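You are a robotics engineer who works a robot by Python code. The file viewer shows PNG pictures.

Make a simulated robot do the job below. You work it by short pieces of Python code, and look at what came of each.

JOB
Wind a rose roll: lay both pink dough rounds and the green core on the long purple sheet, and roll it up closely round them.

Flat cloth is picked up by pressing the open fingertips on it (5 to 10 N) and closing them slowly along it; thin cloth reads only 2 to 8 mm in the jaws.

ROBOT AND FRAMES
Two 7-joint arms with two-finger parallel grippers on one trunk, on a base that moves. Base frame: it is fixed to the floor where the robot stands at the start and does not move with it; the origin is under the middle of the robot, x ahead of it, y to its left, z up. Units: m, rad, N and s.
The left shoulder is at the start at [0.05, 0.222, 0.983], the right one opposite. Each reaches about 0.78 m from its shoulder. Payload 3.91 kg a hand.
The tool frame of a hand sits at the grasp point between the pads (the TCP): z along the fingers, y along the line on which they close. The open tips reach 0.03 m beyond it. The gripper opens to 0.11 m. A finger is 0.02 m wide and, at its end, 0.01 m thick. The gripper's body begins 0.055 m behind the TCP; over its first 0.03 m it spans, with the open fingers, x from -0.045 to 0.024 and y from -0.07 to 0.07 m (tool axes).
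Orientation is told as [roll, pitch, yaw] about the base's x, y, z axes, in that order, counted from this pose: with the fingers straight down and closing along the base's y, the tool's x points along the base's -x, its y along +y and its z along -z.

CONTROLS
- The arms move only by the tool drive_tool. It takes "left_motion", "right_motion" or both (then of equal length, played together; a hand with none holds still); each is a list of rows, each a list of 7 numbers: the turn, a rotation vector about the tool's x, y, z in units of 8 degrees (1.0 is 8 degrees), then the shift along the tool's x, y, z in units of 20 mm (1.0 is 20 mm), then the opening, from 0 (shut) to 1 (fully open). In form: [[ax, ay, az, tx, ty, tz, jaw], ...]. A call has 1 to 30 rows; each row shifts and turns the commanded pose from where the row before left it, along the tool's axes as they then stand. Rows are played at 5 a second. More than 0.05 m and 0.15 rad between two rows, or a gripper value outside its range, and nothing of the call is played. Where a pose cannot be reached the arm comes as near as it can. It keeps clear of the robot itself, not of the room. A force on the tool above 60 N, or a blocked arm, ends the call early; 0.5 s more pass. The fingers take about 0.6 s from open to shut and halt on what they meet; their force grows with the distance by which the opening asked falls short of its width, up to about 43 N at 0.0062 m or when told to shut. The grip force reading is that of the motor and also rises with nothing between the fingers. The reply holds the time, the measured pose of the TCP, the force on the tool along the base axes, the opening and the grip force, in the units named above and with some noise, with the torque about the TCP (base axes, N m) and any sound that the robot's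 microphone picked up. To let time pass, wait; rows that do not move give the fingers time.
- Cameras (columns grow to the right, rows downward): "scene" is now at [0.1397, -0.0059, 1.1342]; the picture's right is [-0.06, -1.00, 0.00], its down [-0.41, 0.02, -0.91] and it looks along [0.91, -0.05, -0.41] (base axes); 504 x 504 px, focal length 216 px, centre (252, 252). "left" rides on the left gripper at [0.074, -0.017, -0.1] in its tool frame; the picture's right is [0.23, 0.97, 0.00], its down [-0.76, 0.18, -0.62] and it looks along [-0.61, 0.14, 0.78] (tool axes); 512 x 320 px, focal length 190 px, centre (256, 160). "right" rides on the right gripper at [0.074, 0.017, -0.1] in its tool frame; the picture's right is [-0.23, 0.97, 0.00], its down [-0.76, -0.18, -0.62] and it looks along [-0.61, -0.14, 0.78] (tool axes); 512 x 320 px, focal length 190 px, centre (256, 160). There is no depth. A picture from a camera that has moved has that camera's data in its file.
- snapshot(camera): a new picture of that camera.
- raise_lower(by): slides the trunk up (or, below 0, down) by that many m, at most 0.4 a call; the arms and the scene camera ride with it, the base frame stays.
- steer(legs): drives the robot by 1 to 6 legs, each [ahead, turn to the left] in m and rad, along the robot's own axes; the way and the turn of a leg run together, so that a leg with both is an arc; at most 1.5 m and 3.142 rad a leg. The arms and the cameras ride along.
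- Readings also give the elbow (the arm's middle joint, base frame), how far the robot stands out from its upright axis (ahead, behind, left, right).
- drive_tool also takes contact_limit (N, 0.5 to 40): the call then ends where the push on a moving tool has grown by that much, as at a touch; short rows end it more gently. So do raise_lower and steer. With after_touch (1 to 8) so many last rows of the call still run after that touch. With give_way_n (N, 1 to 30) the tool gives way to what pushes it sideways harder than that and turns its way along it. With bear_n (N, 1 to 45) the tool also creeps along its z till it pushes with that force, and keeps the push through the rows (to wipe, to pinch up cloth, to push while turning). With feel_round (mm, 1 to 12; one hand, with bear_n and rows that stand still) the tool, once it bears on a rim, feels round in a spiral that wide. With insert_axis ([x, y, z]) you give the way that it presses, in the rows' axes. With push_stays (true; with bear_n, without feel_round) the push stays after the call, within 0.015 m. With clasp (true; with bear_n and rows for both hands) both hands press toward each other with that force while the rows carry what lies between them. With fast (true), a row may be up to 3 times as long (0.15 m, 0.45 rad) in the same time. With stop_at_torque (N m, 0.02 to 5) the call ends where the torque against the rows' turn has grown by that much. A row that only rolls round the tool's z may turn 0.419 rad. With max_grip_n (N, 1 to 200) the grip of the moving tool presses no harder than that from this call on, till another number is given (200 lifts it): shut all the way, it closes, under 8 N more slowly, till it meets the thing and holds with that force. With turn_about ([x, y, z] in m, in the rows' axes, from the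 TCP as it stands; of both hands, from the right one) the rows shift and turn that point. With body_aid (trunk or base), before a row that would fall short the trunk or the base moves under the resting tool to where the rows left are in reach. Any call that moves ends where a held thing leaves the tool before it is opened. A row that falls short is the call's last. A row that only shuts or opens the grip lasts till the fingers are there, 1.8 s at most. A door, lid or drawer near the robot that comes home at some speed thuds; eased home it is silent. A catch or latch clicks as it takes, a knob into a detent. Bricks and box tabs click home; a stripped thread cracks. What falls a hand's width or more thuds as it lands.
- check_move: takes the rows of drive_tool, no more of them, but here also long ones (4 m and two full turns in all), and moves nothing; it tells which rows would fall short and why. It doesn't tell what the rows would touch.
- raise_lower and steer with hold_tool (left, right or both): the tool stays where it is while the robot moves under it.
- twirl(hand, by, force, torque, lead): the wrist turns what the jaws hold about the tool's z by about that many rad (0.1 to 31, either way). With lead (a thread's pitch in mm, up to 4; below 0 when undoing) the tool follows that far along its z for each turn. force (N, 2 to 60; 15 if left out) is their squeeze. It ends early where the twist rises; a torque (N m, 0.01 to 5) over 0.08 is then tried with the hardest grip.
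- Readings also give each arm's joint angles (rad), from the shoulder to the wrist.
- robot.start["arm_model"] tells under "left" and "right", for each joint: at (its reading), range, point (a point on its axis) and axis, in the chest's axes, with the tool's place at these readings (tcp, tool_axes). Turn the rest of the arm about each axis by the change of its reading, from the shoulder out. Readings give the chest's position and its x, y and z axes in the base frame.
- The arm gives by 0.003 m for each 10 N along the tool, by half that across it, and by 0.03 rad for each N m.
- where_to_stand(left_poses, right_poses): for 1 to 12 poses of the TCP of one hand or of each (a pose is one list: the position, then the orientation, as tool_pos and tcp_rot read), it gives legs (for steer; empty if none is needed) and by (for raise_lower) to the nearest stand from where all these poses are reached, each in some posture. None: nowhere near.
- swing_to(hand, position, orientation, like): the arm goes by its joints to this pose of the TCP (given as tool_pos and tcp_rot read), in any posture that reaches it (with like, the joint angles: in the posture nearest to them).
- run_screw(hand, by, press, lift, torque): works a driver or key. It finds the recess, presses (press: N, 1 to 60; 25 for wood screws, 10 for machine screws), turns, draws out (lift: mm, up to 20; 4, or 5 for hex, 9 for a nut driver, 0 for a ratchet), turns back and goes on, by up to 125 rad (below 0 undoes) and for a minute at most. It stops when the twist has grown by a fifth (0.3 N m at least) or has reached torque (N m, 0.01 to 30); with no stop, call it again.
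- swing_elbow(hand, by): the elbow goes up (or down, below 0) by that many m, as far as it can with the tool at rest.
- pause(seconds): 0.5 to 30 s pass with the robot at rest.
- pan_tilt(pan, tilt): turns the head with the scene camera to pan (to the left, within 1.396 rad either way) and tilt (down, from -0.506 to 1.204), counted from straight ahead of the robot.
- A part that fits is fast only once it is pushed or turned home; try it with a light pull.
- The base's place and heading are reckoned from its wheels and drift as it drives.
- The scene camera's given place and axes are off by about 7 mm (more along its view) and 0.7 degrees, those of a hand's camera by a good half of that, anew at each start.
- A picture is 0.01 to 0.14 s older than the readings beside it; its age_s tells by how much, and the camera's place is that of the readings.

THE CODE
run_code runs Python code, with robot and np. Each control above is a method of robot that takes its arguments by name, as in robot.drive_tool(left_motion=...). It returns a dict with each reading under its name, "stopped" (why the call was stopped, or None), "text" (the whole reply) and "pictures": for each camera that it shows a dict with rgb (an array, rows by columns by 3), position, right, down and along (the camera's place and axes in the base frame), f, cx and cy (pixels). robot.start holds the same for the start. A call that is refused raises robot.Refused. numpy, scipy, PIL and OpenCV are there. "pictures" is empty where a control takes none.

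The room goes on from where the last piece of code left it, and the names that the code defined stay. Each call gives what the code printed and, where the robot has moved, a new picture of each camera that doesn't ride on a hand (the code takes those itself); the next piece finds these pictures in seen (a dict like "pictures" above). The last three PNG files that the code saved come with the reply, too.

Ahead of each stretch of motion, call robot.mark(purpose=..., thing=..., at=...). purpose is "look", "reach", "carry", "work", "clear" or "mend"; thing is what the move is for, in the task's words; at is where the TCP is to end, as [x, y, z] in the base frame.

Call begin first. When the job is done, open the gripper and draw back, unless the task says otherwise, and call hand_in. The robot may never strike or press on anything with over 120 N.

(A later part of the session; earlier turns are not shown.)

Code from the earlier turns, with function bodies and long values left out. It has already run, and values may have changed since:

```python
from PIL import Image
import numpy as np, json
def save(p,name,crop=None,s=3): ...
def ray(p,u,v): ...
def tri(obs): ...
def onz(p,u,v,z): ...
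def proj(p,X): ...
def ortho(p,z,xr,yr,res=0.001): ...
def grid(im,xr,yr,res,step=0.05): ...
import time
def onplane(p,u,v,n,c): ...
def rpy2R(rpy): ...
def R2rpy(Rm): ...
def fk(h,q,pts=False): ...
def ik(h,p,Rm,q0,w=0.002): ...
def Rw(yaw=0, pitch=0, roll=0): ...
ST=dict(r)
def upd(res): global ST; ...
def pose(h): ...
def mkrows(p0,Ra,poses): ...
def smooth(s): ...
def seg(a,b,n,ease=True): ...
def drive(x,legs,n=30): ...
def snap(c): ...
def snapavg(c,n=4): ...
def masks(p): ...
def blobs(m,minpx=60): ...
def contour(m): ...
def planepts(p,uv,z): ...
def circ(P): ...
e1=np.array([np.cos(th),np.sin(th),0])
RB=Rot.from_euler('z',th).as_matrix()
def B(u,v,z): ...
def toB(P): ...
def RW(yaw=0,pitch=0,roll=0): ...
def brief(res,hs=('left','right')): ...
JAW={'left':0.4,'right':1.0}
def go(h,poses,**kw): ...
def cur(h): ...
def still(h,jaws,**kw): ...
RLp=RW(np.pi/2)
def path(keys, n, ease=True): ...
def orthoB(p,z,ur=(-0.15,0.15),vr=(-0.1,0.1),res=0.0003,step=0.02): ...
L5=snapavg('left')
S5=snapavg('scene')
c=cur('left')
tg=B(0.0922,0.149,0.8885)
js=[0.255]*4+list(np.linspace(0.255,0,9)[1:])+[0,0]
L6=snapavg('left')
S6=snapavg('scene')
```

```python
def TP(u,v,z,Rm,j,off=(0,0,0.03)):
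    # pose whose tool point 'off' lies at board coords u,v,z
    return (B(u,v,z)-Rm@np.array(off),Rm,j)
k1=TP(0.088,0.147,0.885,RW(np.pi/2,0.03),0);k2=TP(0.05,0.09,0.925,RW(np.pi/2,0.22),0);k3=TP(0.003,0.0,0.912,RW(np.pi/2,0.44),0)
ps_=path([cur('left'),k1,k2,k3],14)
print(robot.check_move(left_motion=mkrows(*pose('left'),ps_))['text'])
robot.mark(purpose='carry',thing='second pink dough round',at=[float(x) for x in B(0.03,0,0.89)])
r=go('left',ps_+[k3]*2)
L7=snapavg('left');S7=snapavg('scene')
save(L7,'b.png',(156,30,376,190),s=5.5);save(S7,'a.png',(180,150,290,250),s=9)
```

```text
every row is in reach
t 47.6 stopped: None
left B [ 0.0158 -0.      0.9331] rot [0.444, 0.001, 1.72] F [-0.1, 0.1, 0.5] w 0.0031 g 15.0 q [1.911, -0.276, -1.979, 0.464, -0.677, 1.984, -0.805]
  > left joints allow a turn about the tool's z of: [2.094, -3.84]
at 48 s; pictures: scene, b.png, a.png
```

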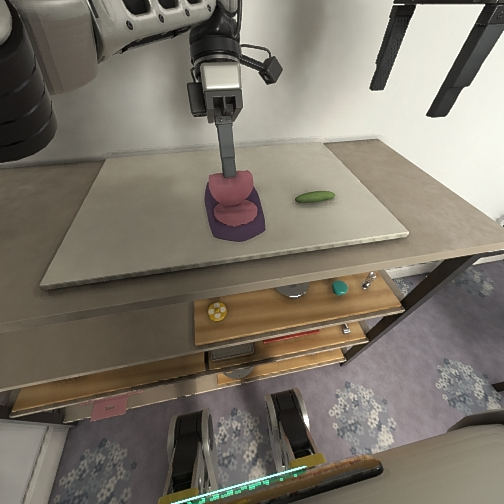

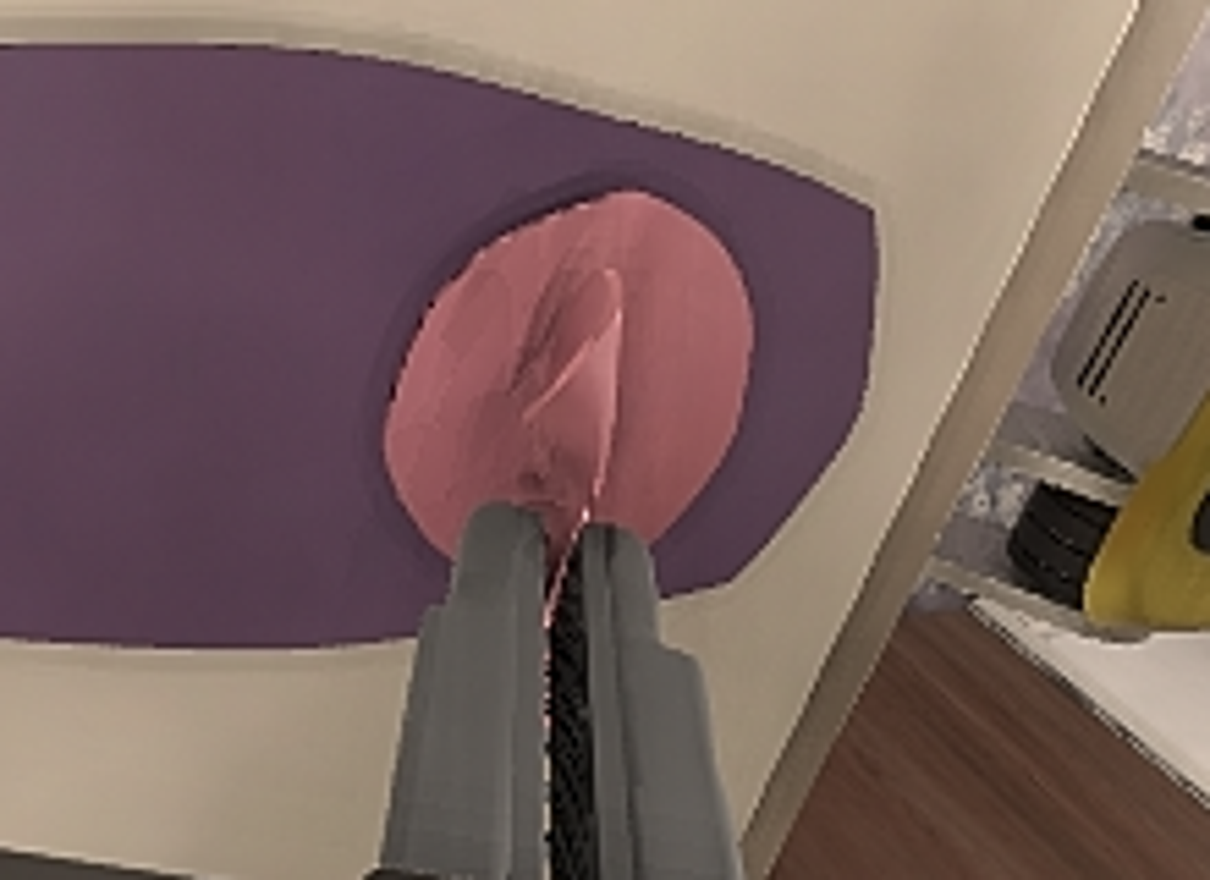

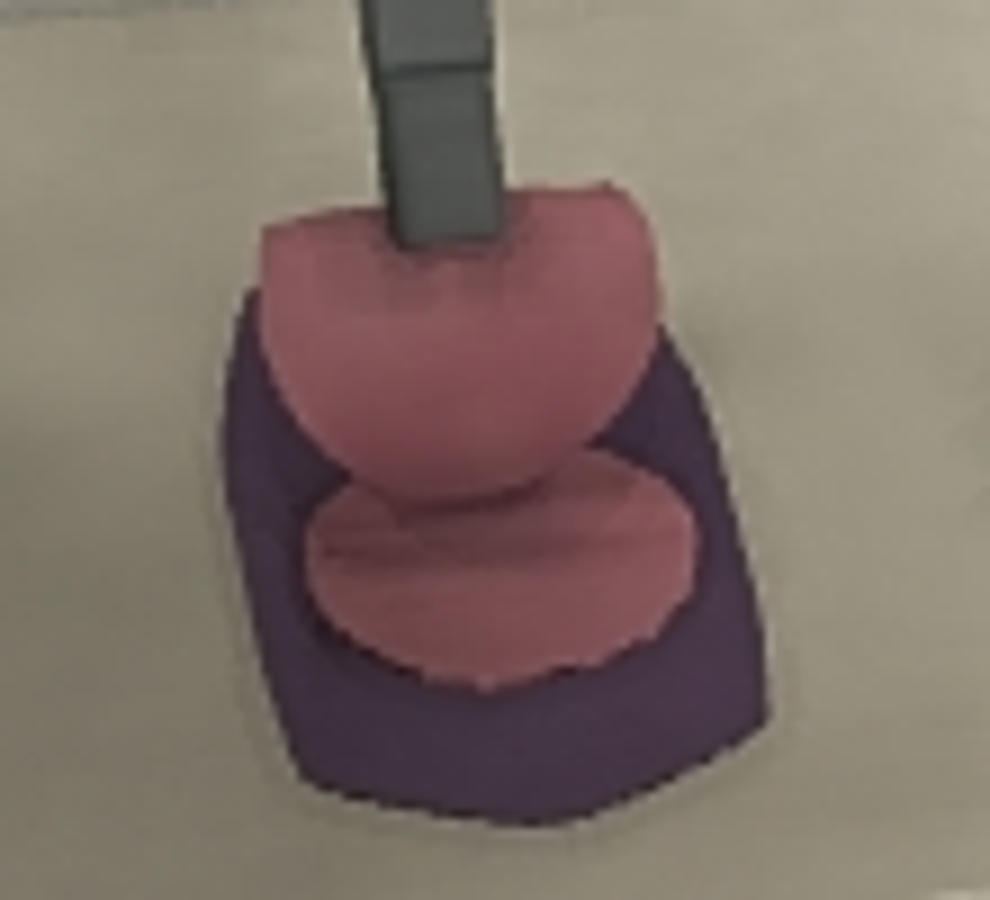

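```python
p,Rm=pose('left');tip=p+Rm[:,2]*0.03;print('tip',toB(tip))
o,d=ray(S7,180+465/9,150+497/9)
for z in (0.858,0.862,0.866,0.87,0.874):
    X=o+d*(z-o[2])/d[2];print(z,toB(X),np.linalg.norm((X-tip)),proj(L7,X), (proj(L7,X)-[156,30])*5.5)
L7b=snapavg('left',8)
a=np.asarray(L7b['rgb']).astype(float)[60:145,226:296];a=np.clip((a-60)*2.2,0,255).astype(np.uint8)
Image.fromarray(a).resize((70*12,85*12),Image.BICUBIC).save('b.png')
```

```text
tip [ 0.0029 -0.0002  0.906 ]
0.858 [-0.0082  0.0016  0.858 ] 0.04930057553399979 [246.4593 107.0086] [497.5262 423.5471]
0.862 [-0.0136  0.002   0.862 ] 0.04704828238891229 [252.9023 109.3874] [532.9628 436.6304]
0.866 [-0.019   0.0024  0.866 ] 0.04569095101397666 [259.333  111.7616] [568.3315 449.6887]
0.87 [-0.0245  0.0029  0.87  ] 0.04530908445806385 [265.7514 114.1313] [603.6326 462.7221]
0.874 [-0.0299  0.0033  0.874 ] 0.04592702108068728 [272.1575 116.4964] [638.8661 475.7304]
at 48 s; pictures: b.png
```

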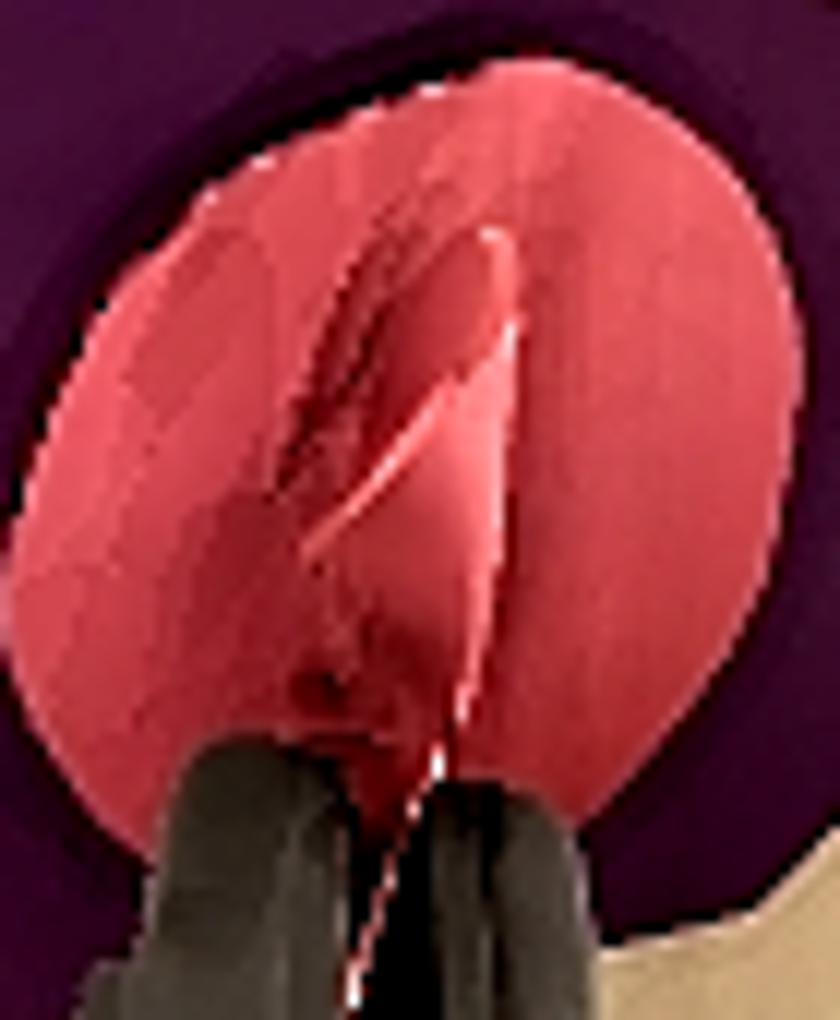

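```python
robot.mark(purpose='carry',thing='second pink dough round',at=[float(x) for x in B(0.037,0,0.892)])
ks=[cur('left'),TP(0.011,0,0.897,RW(np.pi/2,0.40),0),TP(0.022,0,0.881,RW(np.pi/2,0.31),0),TP(0.031,0,0.863,RW(np.pi/2,0.18),0)]
ps_=path(ks,10)
print(robot.check_move(left_motion=mkrows(*pose('left'),ps_))['text'])
r=go('left',ps_)
L7=snapavg('left');S7=snapavg('scene')
save(L7,'b.png',(156,30,376,190),s=5.5);save(S7,'a.png',(180,150,290,250),s=9)
```

```text
every row is in reach
t 50.1 stopped: None
left B [0.0378 0.0003 0.8946] rot [0.176, 0.003, 1.709] F [1.7, 0.1, 1.4] w 0.0031 g 15.8 q [1.993, -0.154, -2.066, 0.833, -0.756, 1.599, -0.744]
  > left joints allow a turn about the tool's z of: [2.269, -3.84]
at 50 s; pictures: scene, b.png, a.png
```

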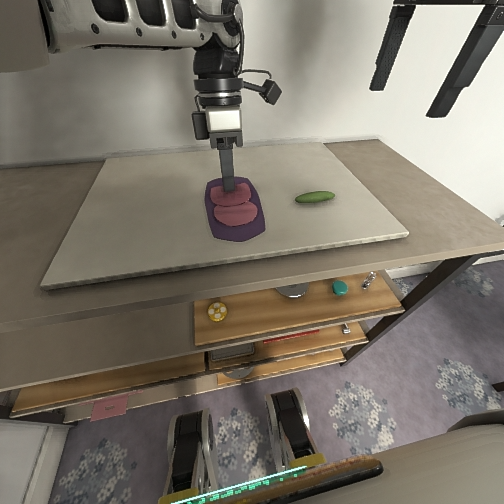

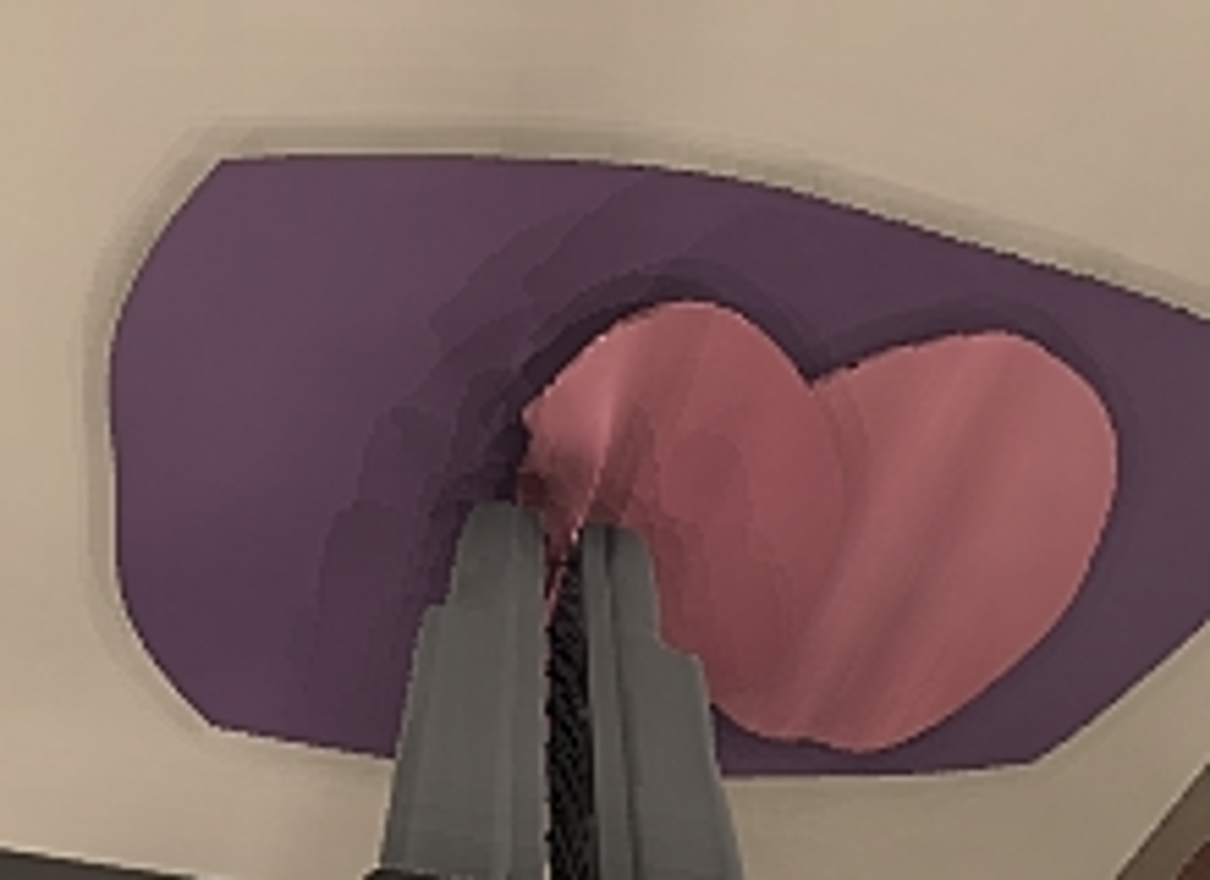

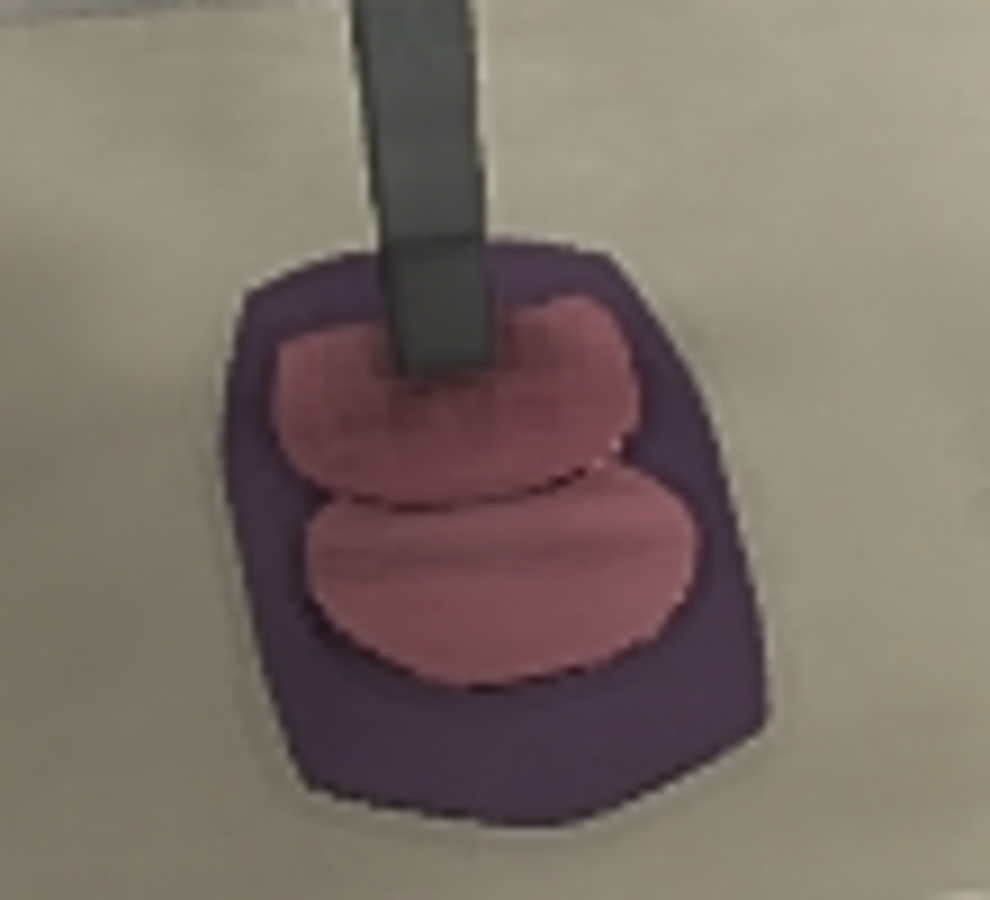

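```python
robot.mark(purpose='clear',thing='second pink dough round',at=[float(x) for x in B(0.04,0.01,0.925)])
c=cur('left')
ps_=seg(c,TP(0.04,0,0.866,RW(np.pi/2,0.14),0.34),4,ease=False)
ps_+=seg(ps_[-1],TP(0.04,0.01,0.895,RW(np.pi/2,0.05),0.34),4)
r=go('left',ps_)
La=snap('left');time.sleep(1.0)
L8=snapavg('left');S8=snapavg('scene')
save(L8,'b.png',(126,10,406,190),s=4.5);save(S8,'a.png',(180,150,290,250),s=9)
Image.fromarray(np.hstack([orthoB(S8,0.857),orthoB(L8,0.857)])).save('c.png')
```

```text
t 52.0 stopped: None
left B [0.042  0.0073 0.9264] rot [0.048, -0.004, 1.715] F [0.1, 0.1, 0.1] w 0.0373 g 0.0 q [2.098, -0.098, -2.056, 0.955, -0.803, 1.531, -0.691]
  > left joints allow a turn about the tool's z of: [2.443, -3.84]
at 52 s; pictures: scene, b.png, a.png, c.png
```

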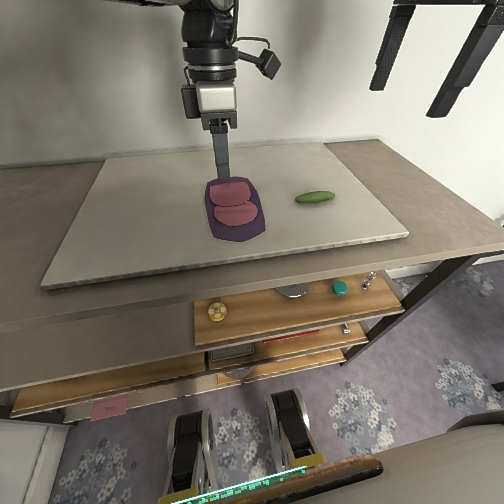

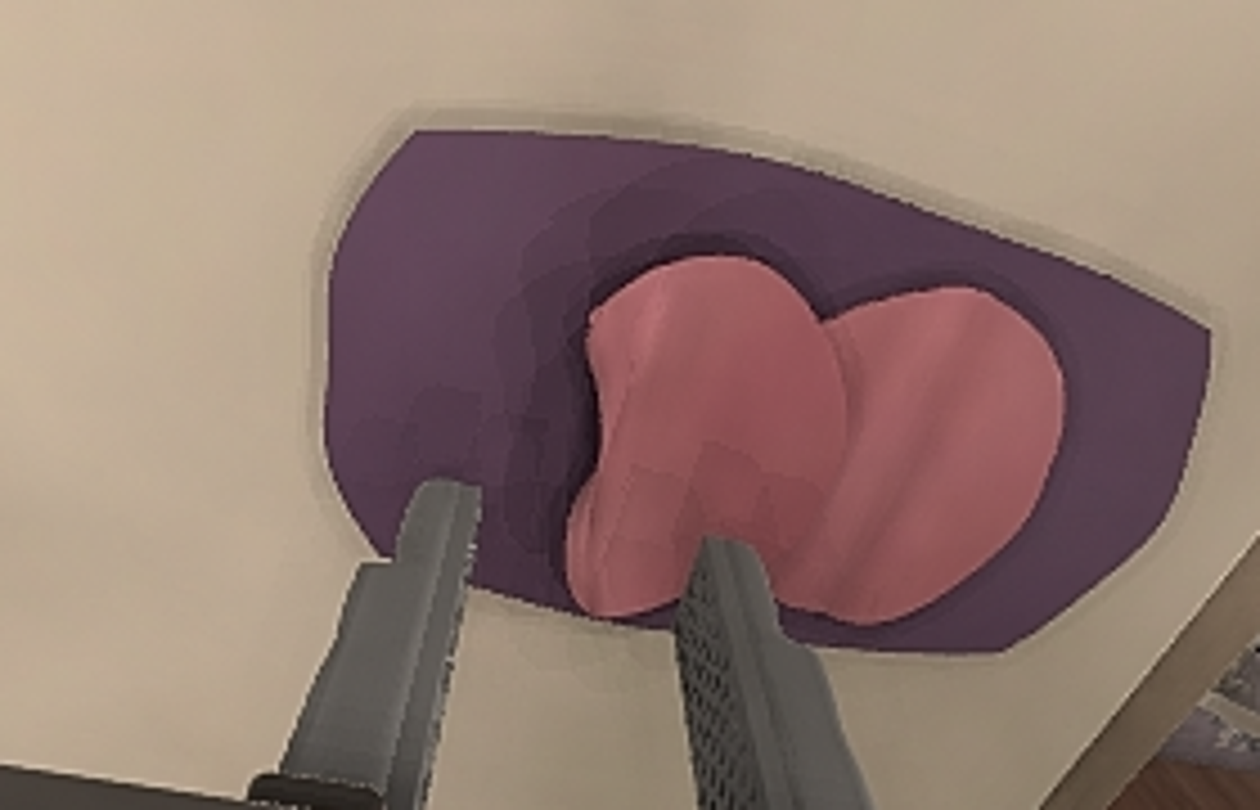

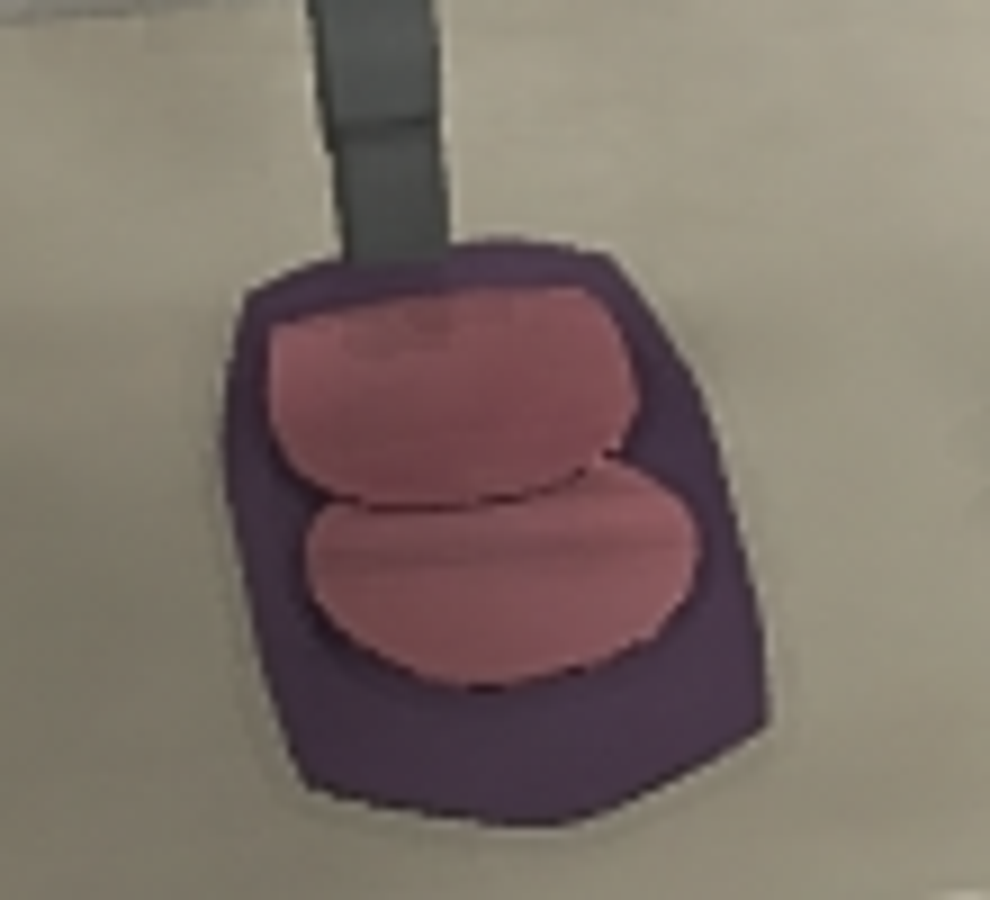

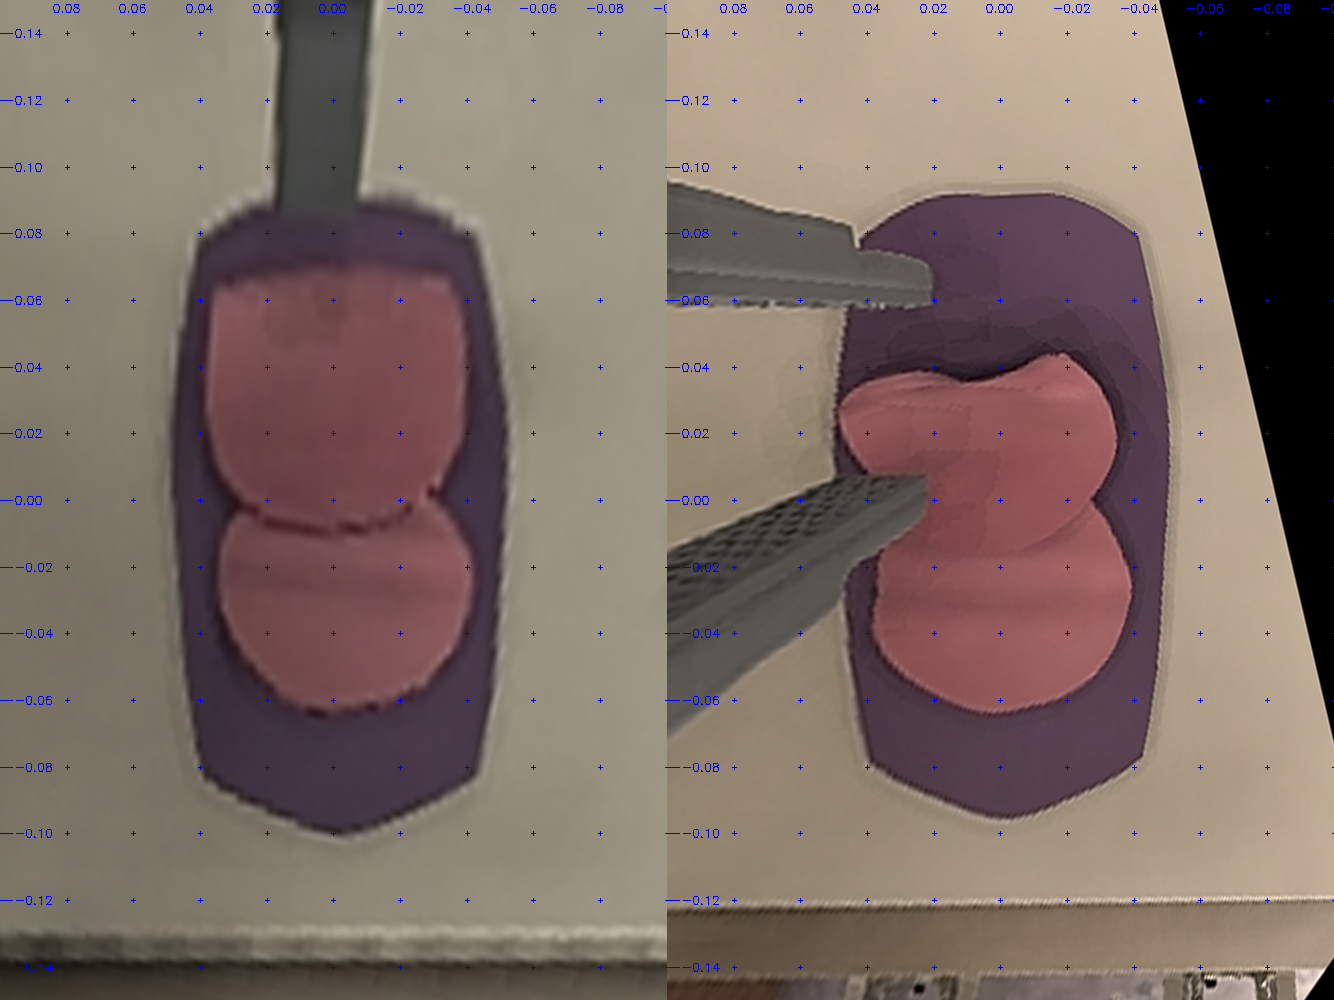

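```python
def sc(x,y): return (S8,180+x/9,150+y/9)
def lc(x,y): return (L8,126+x/4.5,10+y/4.5)
for a,b in ((sc(583,288),lc(660,275)),(sc(583,288),lc(595,315)),(sc(271,326),lc(603,615))):
    X,e=tri([a,b]);print(toB(X),e)
# middle of the ridge: scene ray against the left camera's silhouette
o,d=ray(*sc(430,297))
for z in (0.870,0.874,0.878,0.882):
    X=o+d*(z-o[2])/d[2];print(toB(X),(proj(L8,X)-[126,10])*4.5)
L8b=snapavg('left',10)
a=np.asarray(L8b['rgb']).astype(float)[55:155,230:330];a=np.clip((a-40)*1.8,0,255).astype(np.uint8)
Image.fromarray(a).resize((1000,1000),Image.BICUBIC).save('b.png')
import shutil;print(shutil.which('gcc'),shutil.which('cc'))
```

```text
[ 0.0366 -0.0312  0.8744] [0.0012, 0.0012]
[ 0.0441 -0.0272  0.8719] [0.0041, 0.0041]
[0.0297 0.0348 0.8773] [0.0004, 0.0004]
[0.0472 0.0014 0.87  ] [553.5839 439.9198]
[0.0405 0.0018 0.874 ] [588.026  457.9039]
[0.0338 0.0023 0.878 ] [623.163 476.251]
[0.0271 0.0027 0.882 ] [659.0163 494.972 ]
None None
at 52 s; pictures: b.png
```

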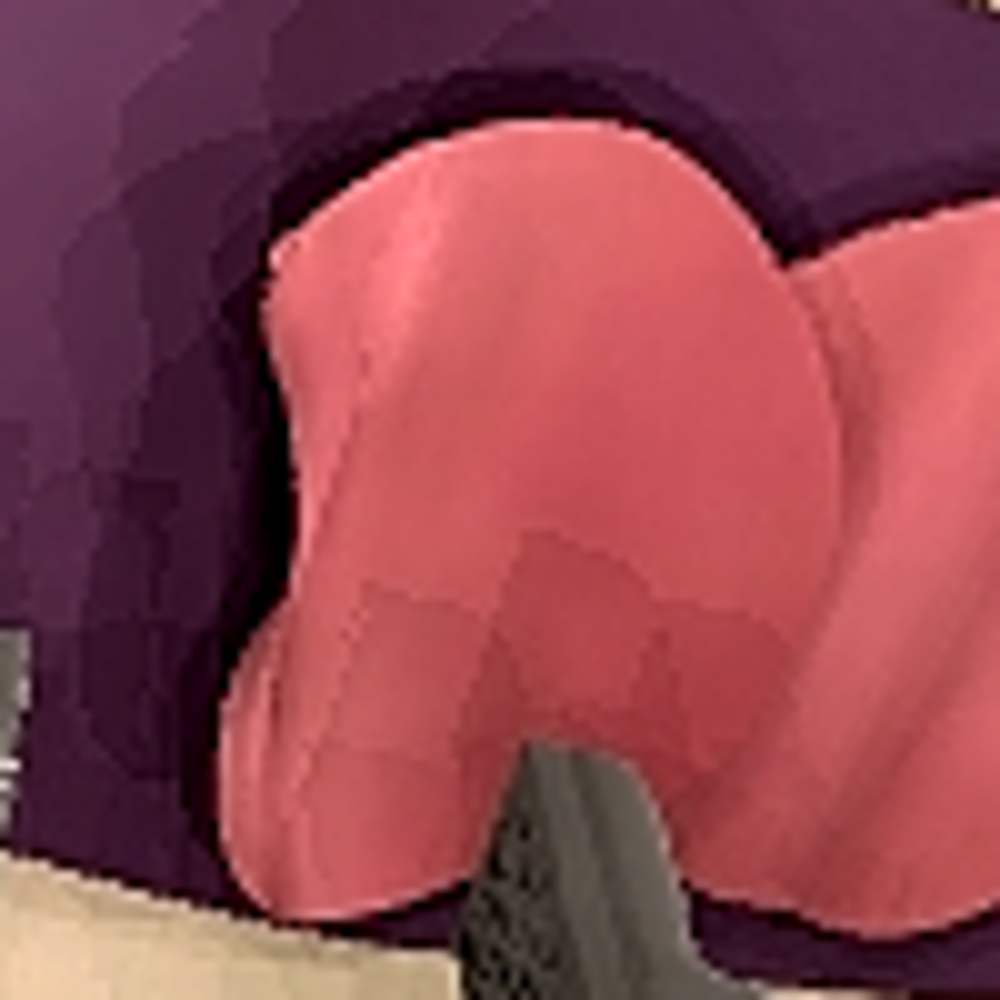

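```python
robot.mark(purpose='mend',thing='second pink dough round',at=[float(x) for x in B(0.018,0.001,0.898)])
ps_=seg(cur('left'),TP(0.040,0.002,0.881,RLp,0.02),4)
ps_+=path([ps_[-1],TP(0.039,0.002,0.8755,RLp,0.02),TP(0.033,0.002,0.8745,RLp,0.02),TP(0.025,0.002,0.8725,RLp,0.02),TP(0.018,0.002,0.867,RLp,0.02)],9,ease=False)
r=go('left',ps_)
L9=snapavg('left');S9=snapavg('scene')
save(L9,'b.png',(156,30,376,190),s=5.5);save(S9,'a.png',(180,150,290,250),s=9)
```

```text
t 55.3 stopped: None
left B [0.0181 0.0038 0.8967] rot [0.005, -0.004, 1.715] F [-0.2, -0.4, -0.4] w 0.0021 g 0.1 q [2.124, -0.045, -2.066, 1.192, -0.85, 1.375, -0.562]
  > left joints allow a turn about the tool's z of: [2.443, -3.84]
at 55 s; pictures: scene, b.png, a.png
```

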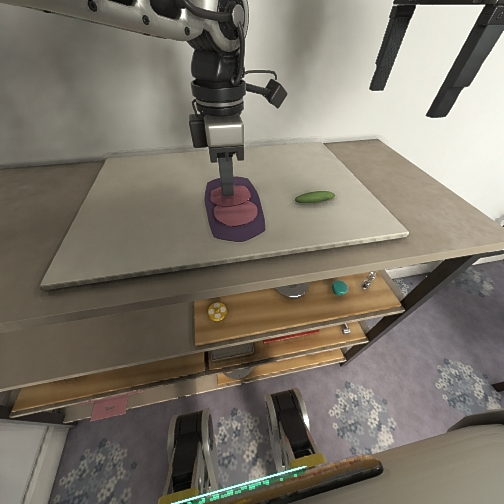

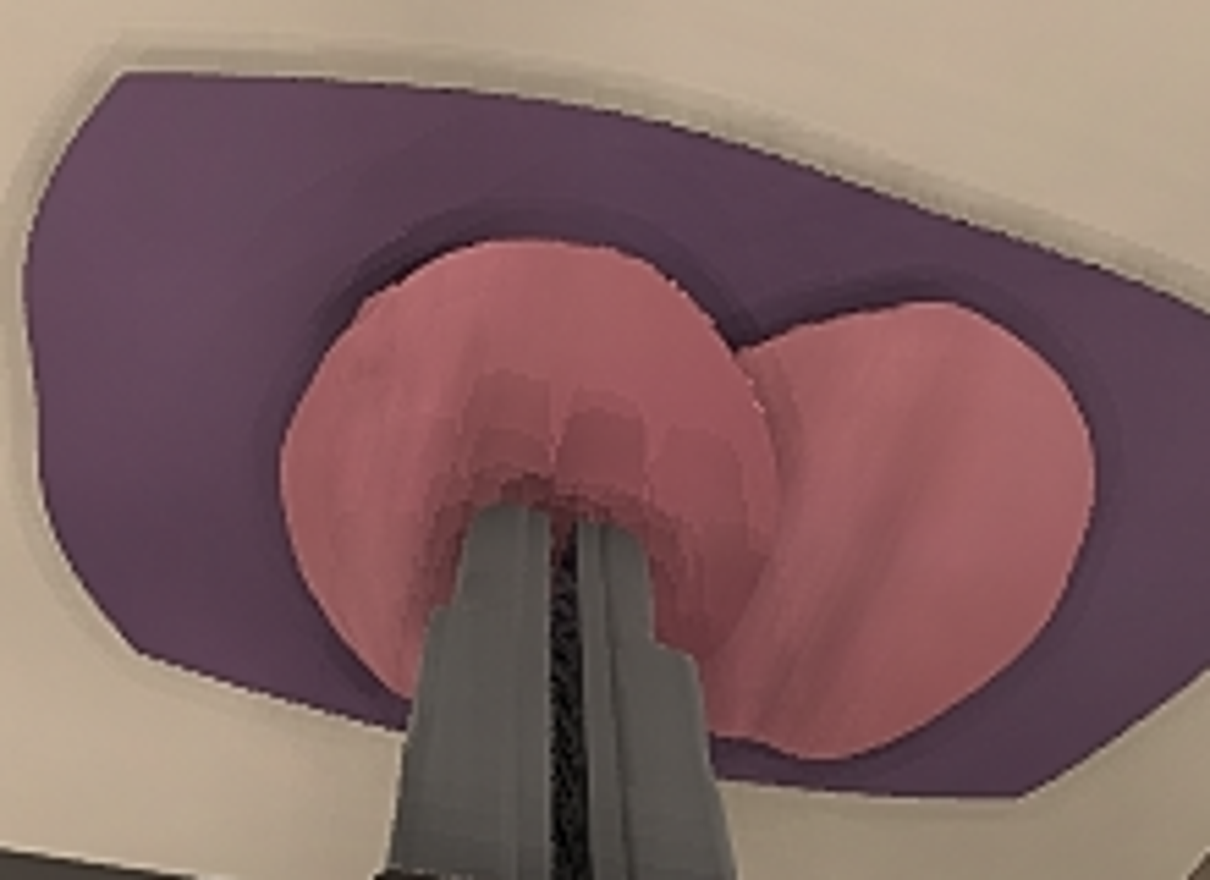

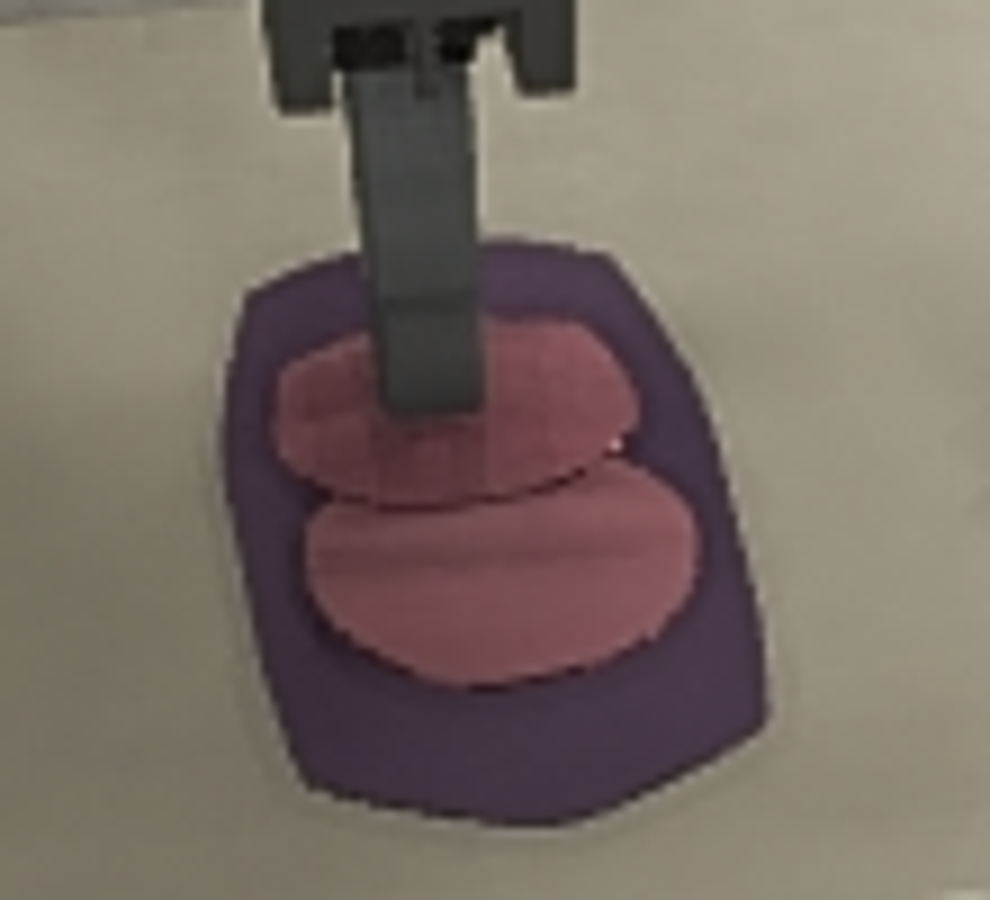

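```python
Image.fromarray(np.hstack([orthoB(S9,0.858),orthoB(L9,0.858)])).save('c.png')
def toChest(p,Rm):
    C=np.array(ST['chest axes']).T;return C.T@(np.array(p)-np.array(ST['chest position'])),C.T@Rm
def ikw(h,ps,q0):
    p,Rm=toChest(ps[0],ps[1]);return ik(h,p,Rm,np.array(q0))
qL=np.array(ST['left_joint angles']);qo=qL.copy();qo[6]+=np.pi
print('left, camera outward')
for (u,z,pi_,ro) in ((0.08,0.856,0,0),(0.08,0.856,-0.1,0),(0.03,0.895,-0.4,0),(0.0,0.875,-0.75,0),(-0.02,0.858,-0.3,-0.3),(-0.06,0.858,0,-0.5),(-0.02,0.858,-0.75,0)):
    q,e=ikw('left',TP(u,0,z,RW(-np.pi/2,pi_,ro),0),qo);print(u,z,pi_,ro,np.round(q,2),round(e,4))
print('right, leaning right')
qR=np.array(ST['right_joint angles'])
for (u,z,pi_,ro) in ((0.03,0.86,0,0),(0.03,0.88,0,0.75),(0.03,0.88,0.3,0.75),(-0.03,0.885,0,0.75),(-0.1,0.885,0,0.75),(-0.1,0.885,0,0.3)):
    ps_=TP(u,0,z,RW(np.pi/2,pi_,ro),0);q,e=ikw('right',ps_,qR);print(u,z,pi_,ro,np.round(q,2),round(e,4),RB.T@ps_[1][:,2])
```

```text
left, camera outward
0.08 0.856 0 0 [ 1.97 -0.18 -2.09  0.76 -0.87  1.49  2.37] 0.0
0.08 0.856 -0.1 0 [ 2.04 -0.13 -2.11  0.95 -0.92  1.35  2.46] 0.0
0.03 0.895 -0.4 0 [ 2.34 -0.02 -2.12  1.52 -1.12  1.08  2.88] 0.0
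0.0 0.875 -0.75 0 [ 2.87 -0.4  -2.48  1.88 -0.81  0.41  3.  ] 0.0208
-0.02 0.858 -0.3 -0.3 [ 2.38  0.15 -2.2   1.85 -1.08  0.68  3.  ] 0.0001
-0.06 0.858 0 -0.5 [ 2.13  0.4  -2.    1.85 -0.91  0.81  2.73] 0.0
-0.02 0.858 -0.75 0 [ 2.89 -0.4  -2.46  1.94 -0.79  0.38  3.  ] 0.0302
right, leaning right
0.03 0.86 0 0 [ 2.13  0.22 -2.08  1.39 -0.95  1.35  2.54] 0.0 [ 0.  0. -1.]
0.03 0.88 0 0.75 [ 1.97  0.69 -1.94  1.61 -0.68  0.93  2.19] 0.0 [ 0.      0.6816 -0.7317]
0.03 0.88 0.3 0.75 [ 1.85  0.52 -1.89  1.25 -0.49  1.33  2.  ] 0.0 [-0.2955  0.6512 -0.699 ]
-0.03 0.885 0 0.75 [ 2.08  0.8  -2.    1.89 -0.73  0.83  2.33] 0.0 [ 0.      0.6816 -0.7317]
-0.1 0.885 0 0.75 [ 2.2   0.91 -2.06  2.18 -0.82  0.73  2.5 ] 0.0 [ 0.      0.6816 -0.7317]
-0.1 0.885 0 0.3 [ 2.34  0.58 -2.04  2.04 -0.89  1.03  2.77] 0.0 [-0.      0.2955 -0.9553]
at 55 s; pictures: c.png
```

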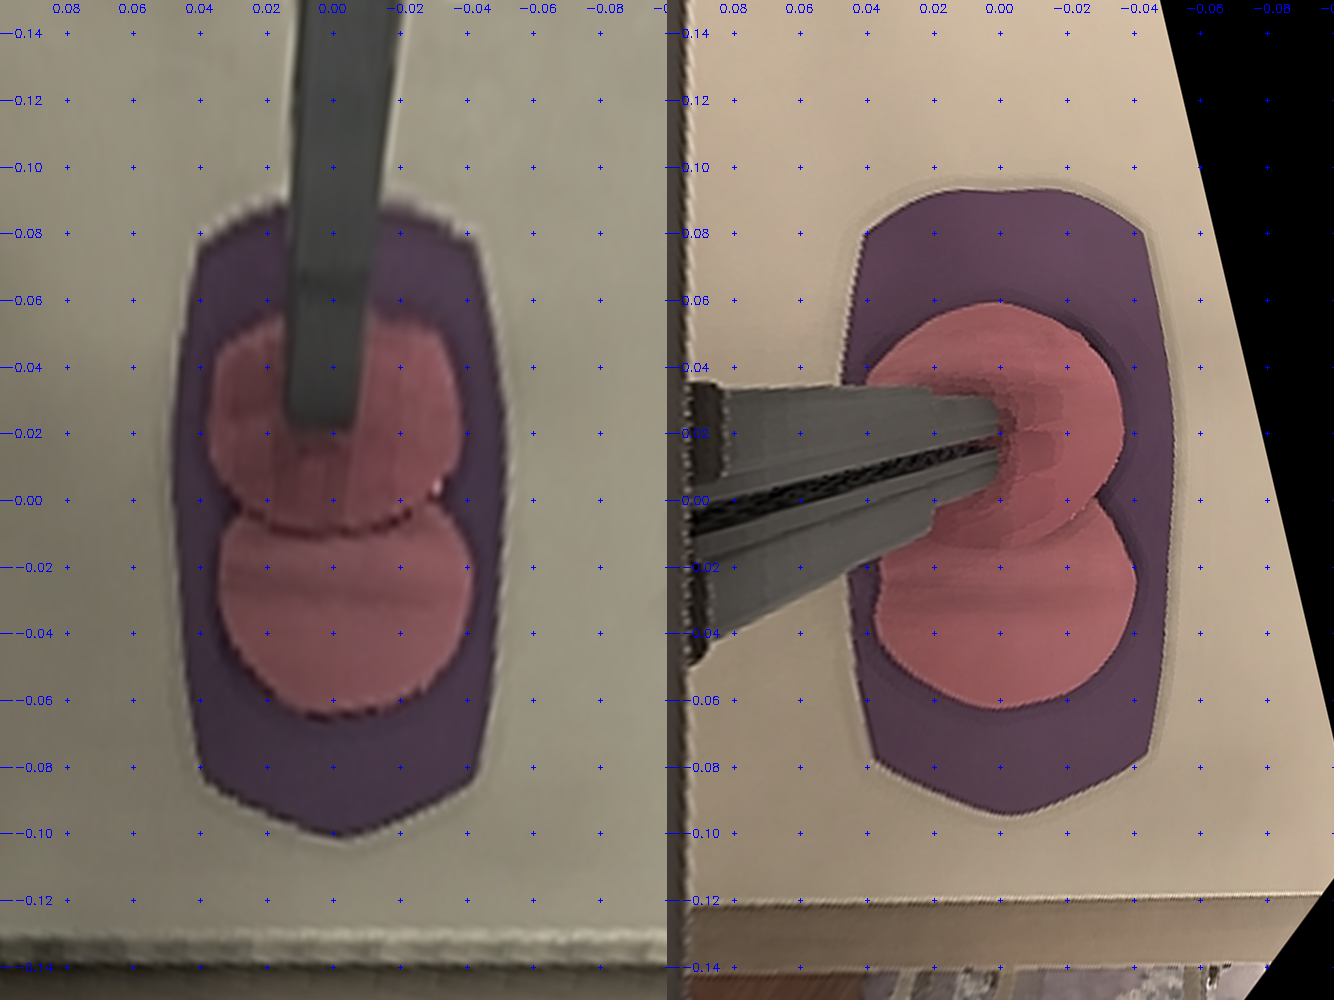

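```python
robot.mark(purpose='mend',thing='second pink dough round',at=[float(x) for x in B(0.028,0.001,0.888)])
r=go('left',path([cur('left'),TP(0.029,0.002,0.867,RLp,0.02),TP(0.035,0.001,0.8595,RLp,0.02)],4))
c=cur('left')
r=go('left',[c]*4+seg(c,(c[0]-0.007*e1,c[1],0.02),3),bear_n=3)
L9=snapavg('left');S9=snapavg('scene')
Image.fromarray(np.hstack([orthoB(S9,0.858),orthoB(L9,0.858)])).save('c.png')
```

```text
t 56.6 stopped: None
left B [0.0353 0.0001 0.8874] rot [0.0, 0.007, 1.715] F [0.1, -0.4, 0.3] w 0.0021 g 0.1 q [2.08, -0.07, -2.072, 1.114, -0.866, 1.375, -0.602]
  > left joints allow a turn about the tool's z of: [2.443, -3.84]
t 58.3 stopped: None
left B [0.0271 0.0014 0.8884] rot [-0.005, 0.006, 1.716] F [1.4, 0.0, 2.6] w 0.002 g 0.1 q [2.093, -0.058, -2.07, 1.155, -0.869, 1.361, -0.578]
  > left joints allow a turn about the tool's z of: [2.443, -3.84]
at 58 s; pictures: scene, c.png
```

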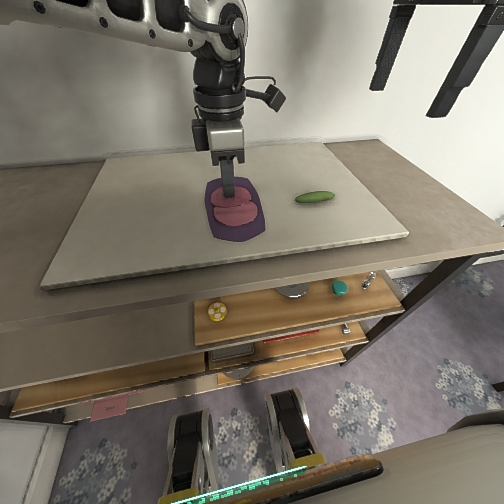

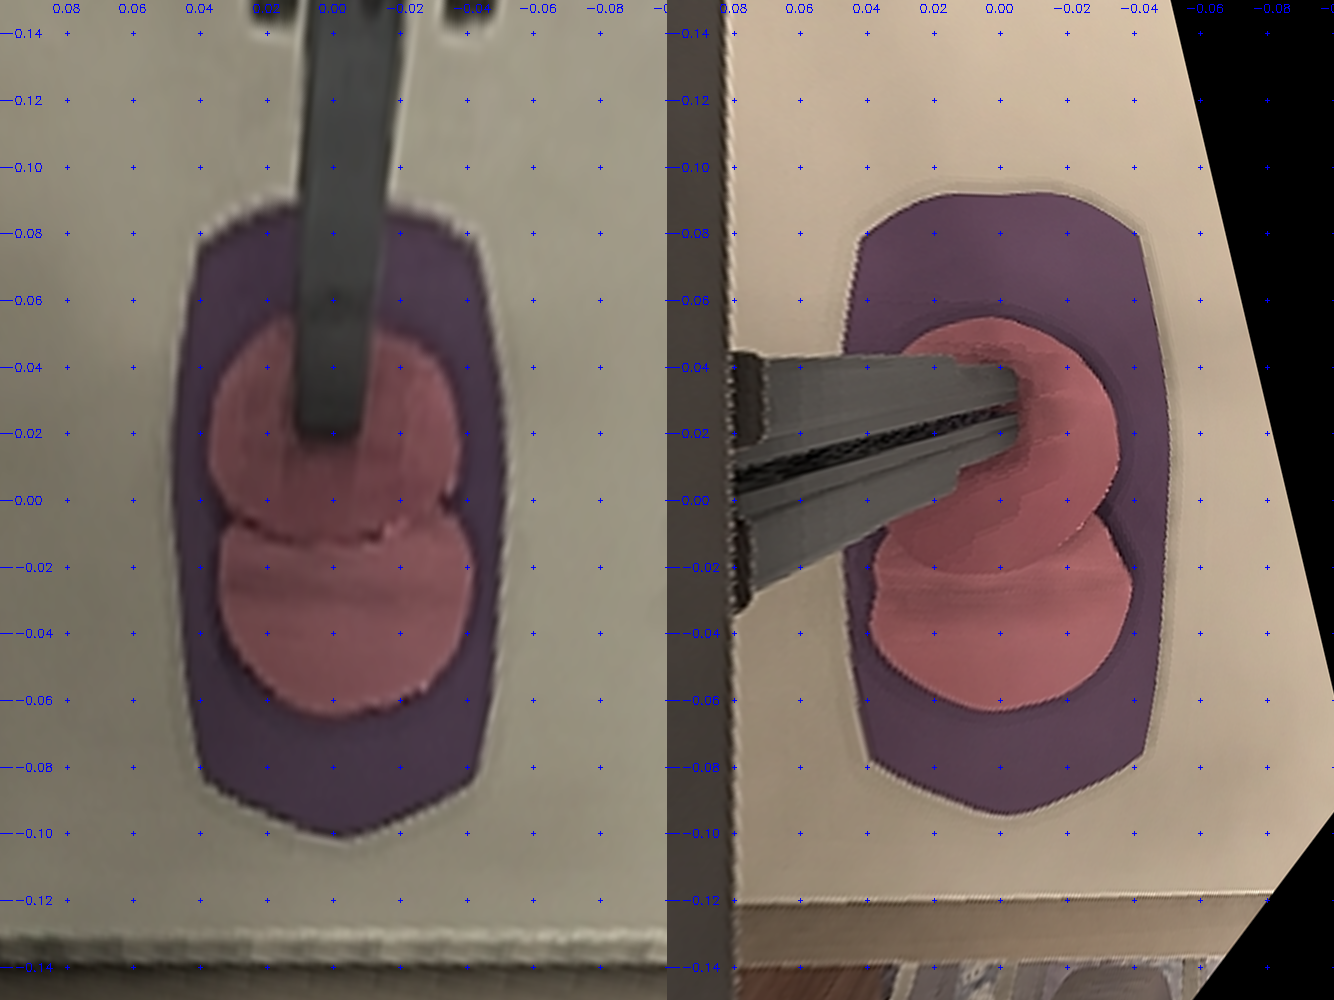

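```python
def go2(pl,pr_,**kw):
    rl=mkrows(*pose('left'),pl);rr=mkrows(*pose('right'),pr_)
    res=upd(robot.drive_tool(left_motion=rl,right_motion=rr,**kw));JAW['left']=pl[-1][2];JAW['right']=pr_[-1][2];brief(res);return res
RRp=RW(np.pi/2)
cB=toB([0.718,-0.28,0]);print(cB)
pl_=path([cur('left'),TP(0.03,0.005,0.878,RLp,0.05),TP(0.06,0.09,0.915,RLp,0.15),TP(0.075,0.16,0.92,RLp,0.19)],11)
pr_=path([cur('right'),TP(cB[0],cB[1]-0.012,0.925,RRp,0.5),TP(cB[0],cB[1],0.887,RRp,0.38)],11)
robot.mark(purpose='reach',thing='green core',at=[0.718,-0.28,0.888])
r=go2(pl_,pr_)
R10=snapavg('right');S10=snapavg('scene')
save(R10,'b.png',(126,30,386,220),s=4.5)
Image.fromarray(np.hstack([orthoB(S10,0.864,(-0.12,0.12),(-0.22,0.06),0.0004),orthoB(R10,0.864,(-0.12,0.12),(-0.22,0.06),0.0004)])).save('c.png')
m=max(blobs(masks(R10)[2],200),key=lambda a:a.sum());yy,xx=np.nonzero(m)
Pc=toB(planepts(R10,np.c_[xx+.5,yy+.5],0.8645))[:,:2];print(Pc.min(0),Pc.max(0),(Pc.min(0)+Pc.max(0))/2,np.linalg.eigh(np.cov(Pc.T))[1])
```

```text
[-0.0166 -0.1572  0.    ]
t 61.2 stopped: None
left B [0.0761 0.1577 0.949 ] rot [0.0, -0.004, 1.713] F [1.0, -0.1, -0.8] w 0.0209 g 0.1 q [2.164, 0.265, -2.103, 1.133, -0.913, 1.536, -0.885]
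right B [-0.0163 -0.1582  0.916 ] rot [-0.001, -0.002, 1.713] F [0.9, 0.2, -0.7] w 0.0417 g 0.1 q [2.339, 0.712, -2.187, 1.766, -1.031, 1.422, 2.416]
  > left joints allow a turn about the tool's z of: [2.094, -4.014]
  > right joints allow a turn about the tool's z of: [0.698, -5.585]
[-0.0253 -0.1963] [-0.0066 -0.1222] [-0.0159 -0.1592] [[-0.9999 -0.0133]
 [-0.0133  0.9999]]
at 61 s; pictures: scene, b.png, c.png
```

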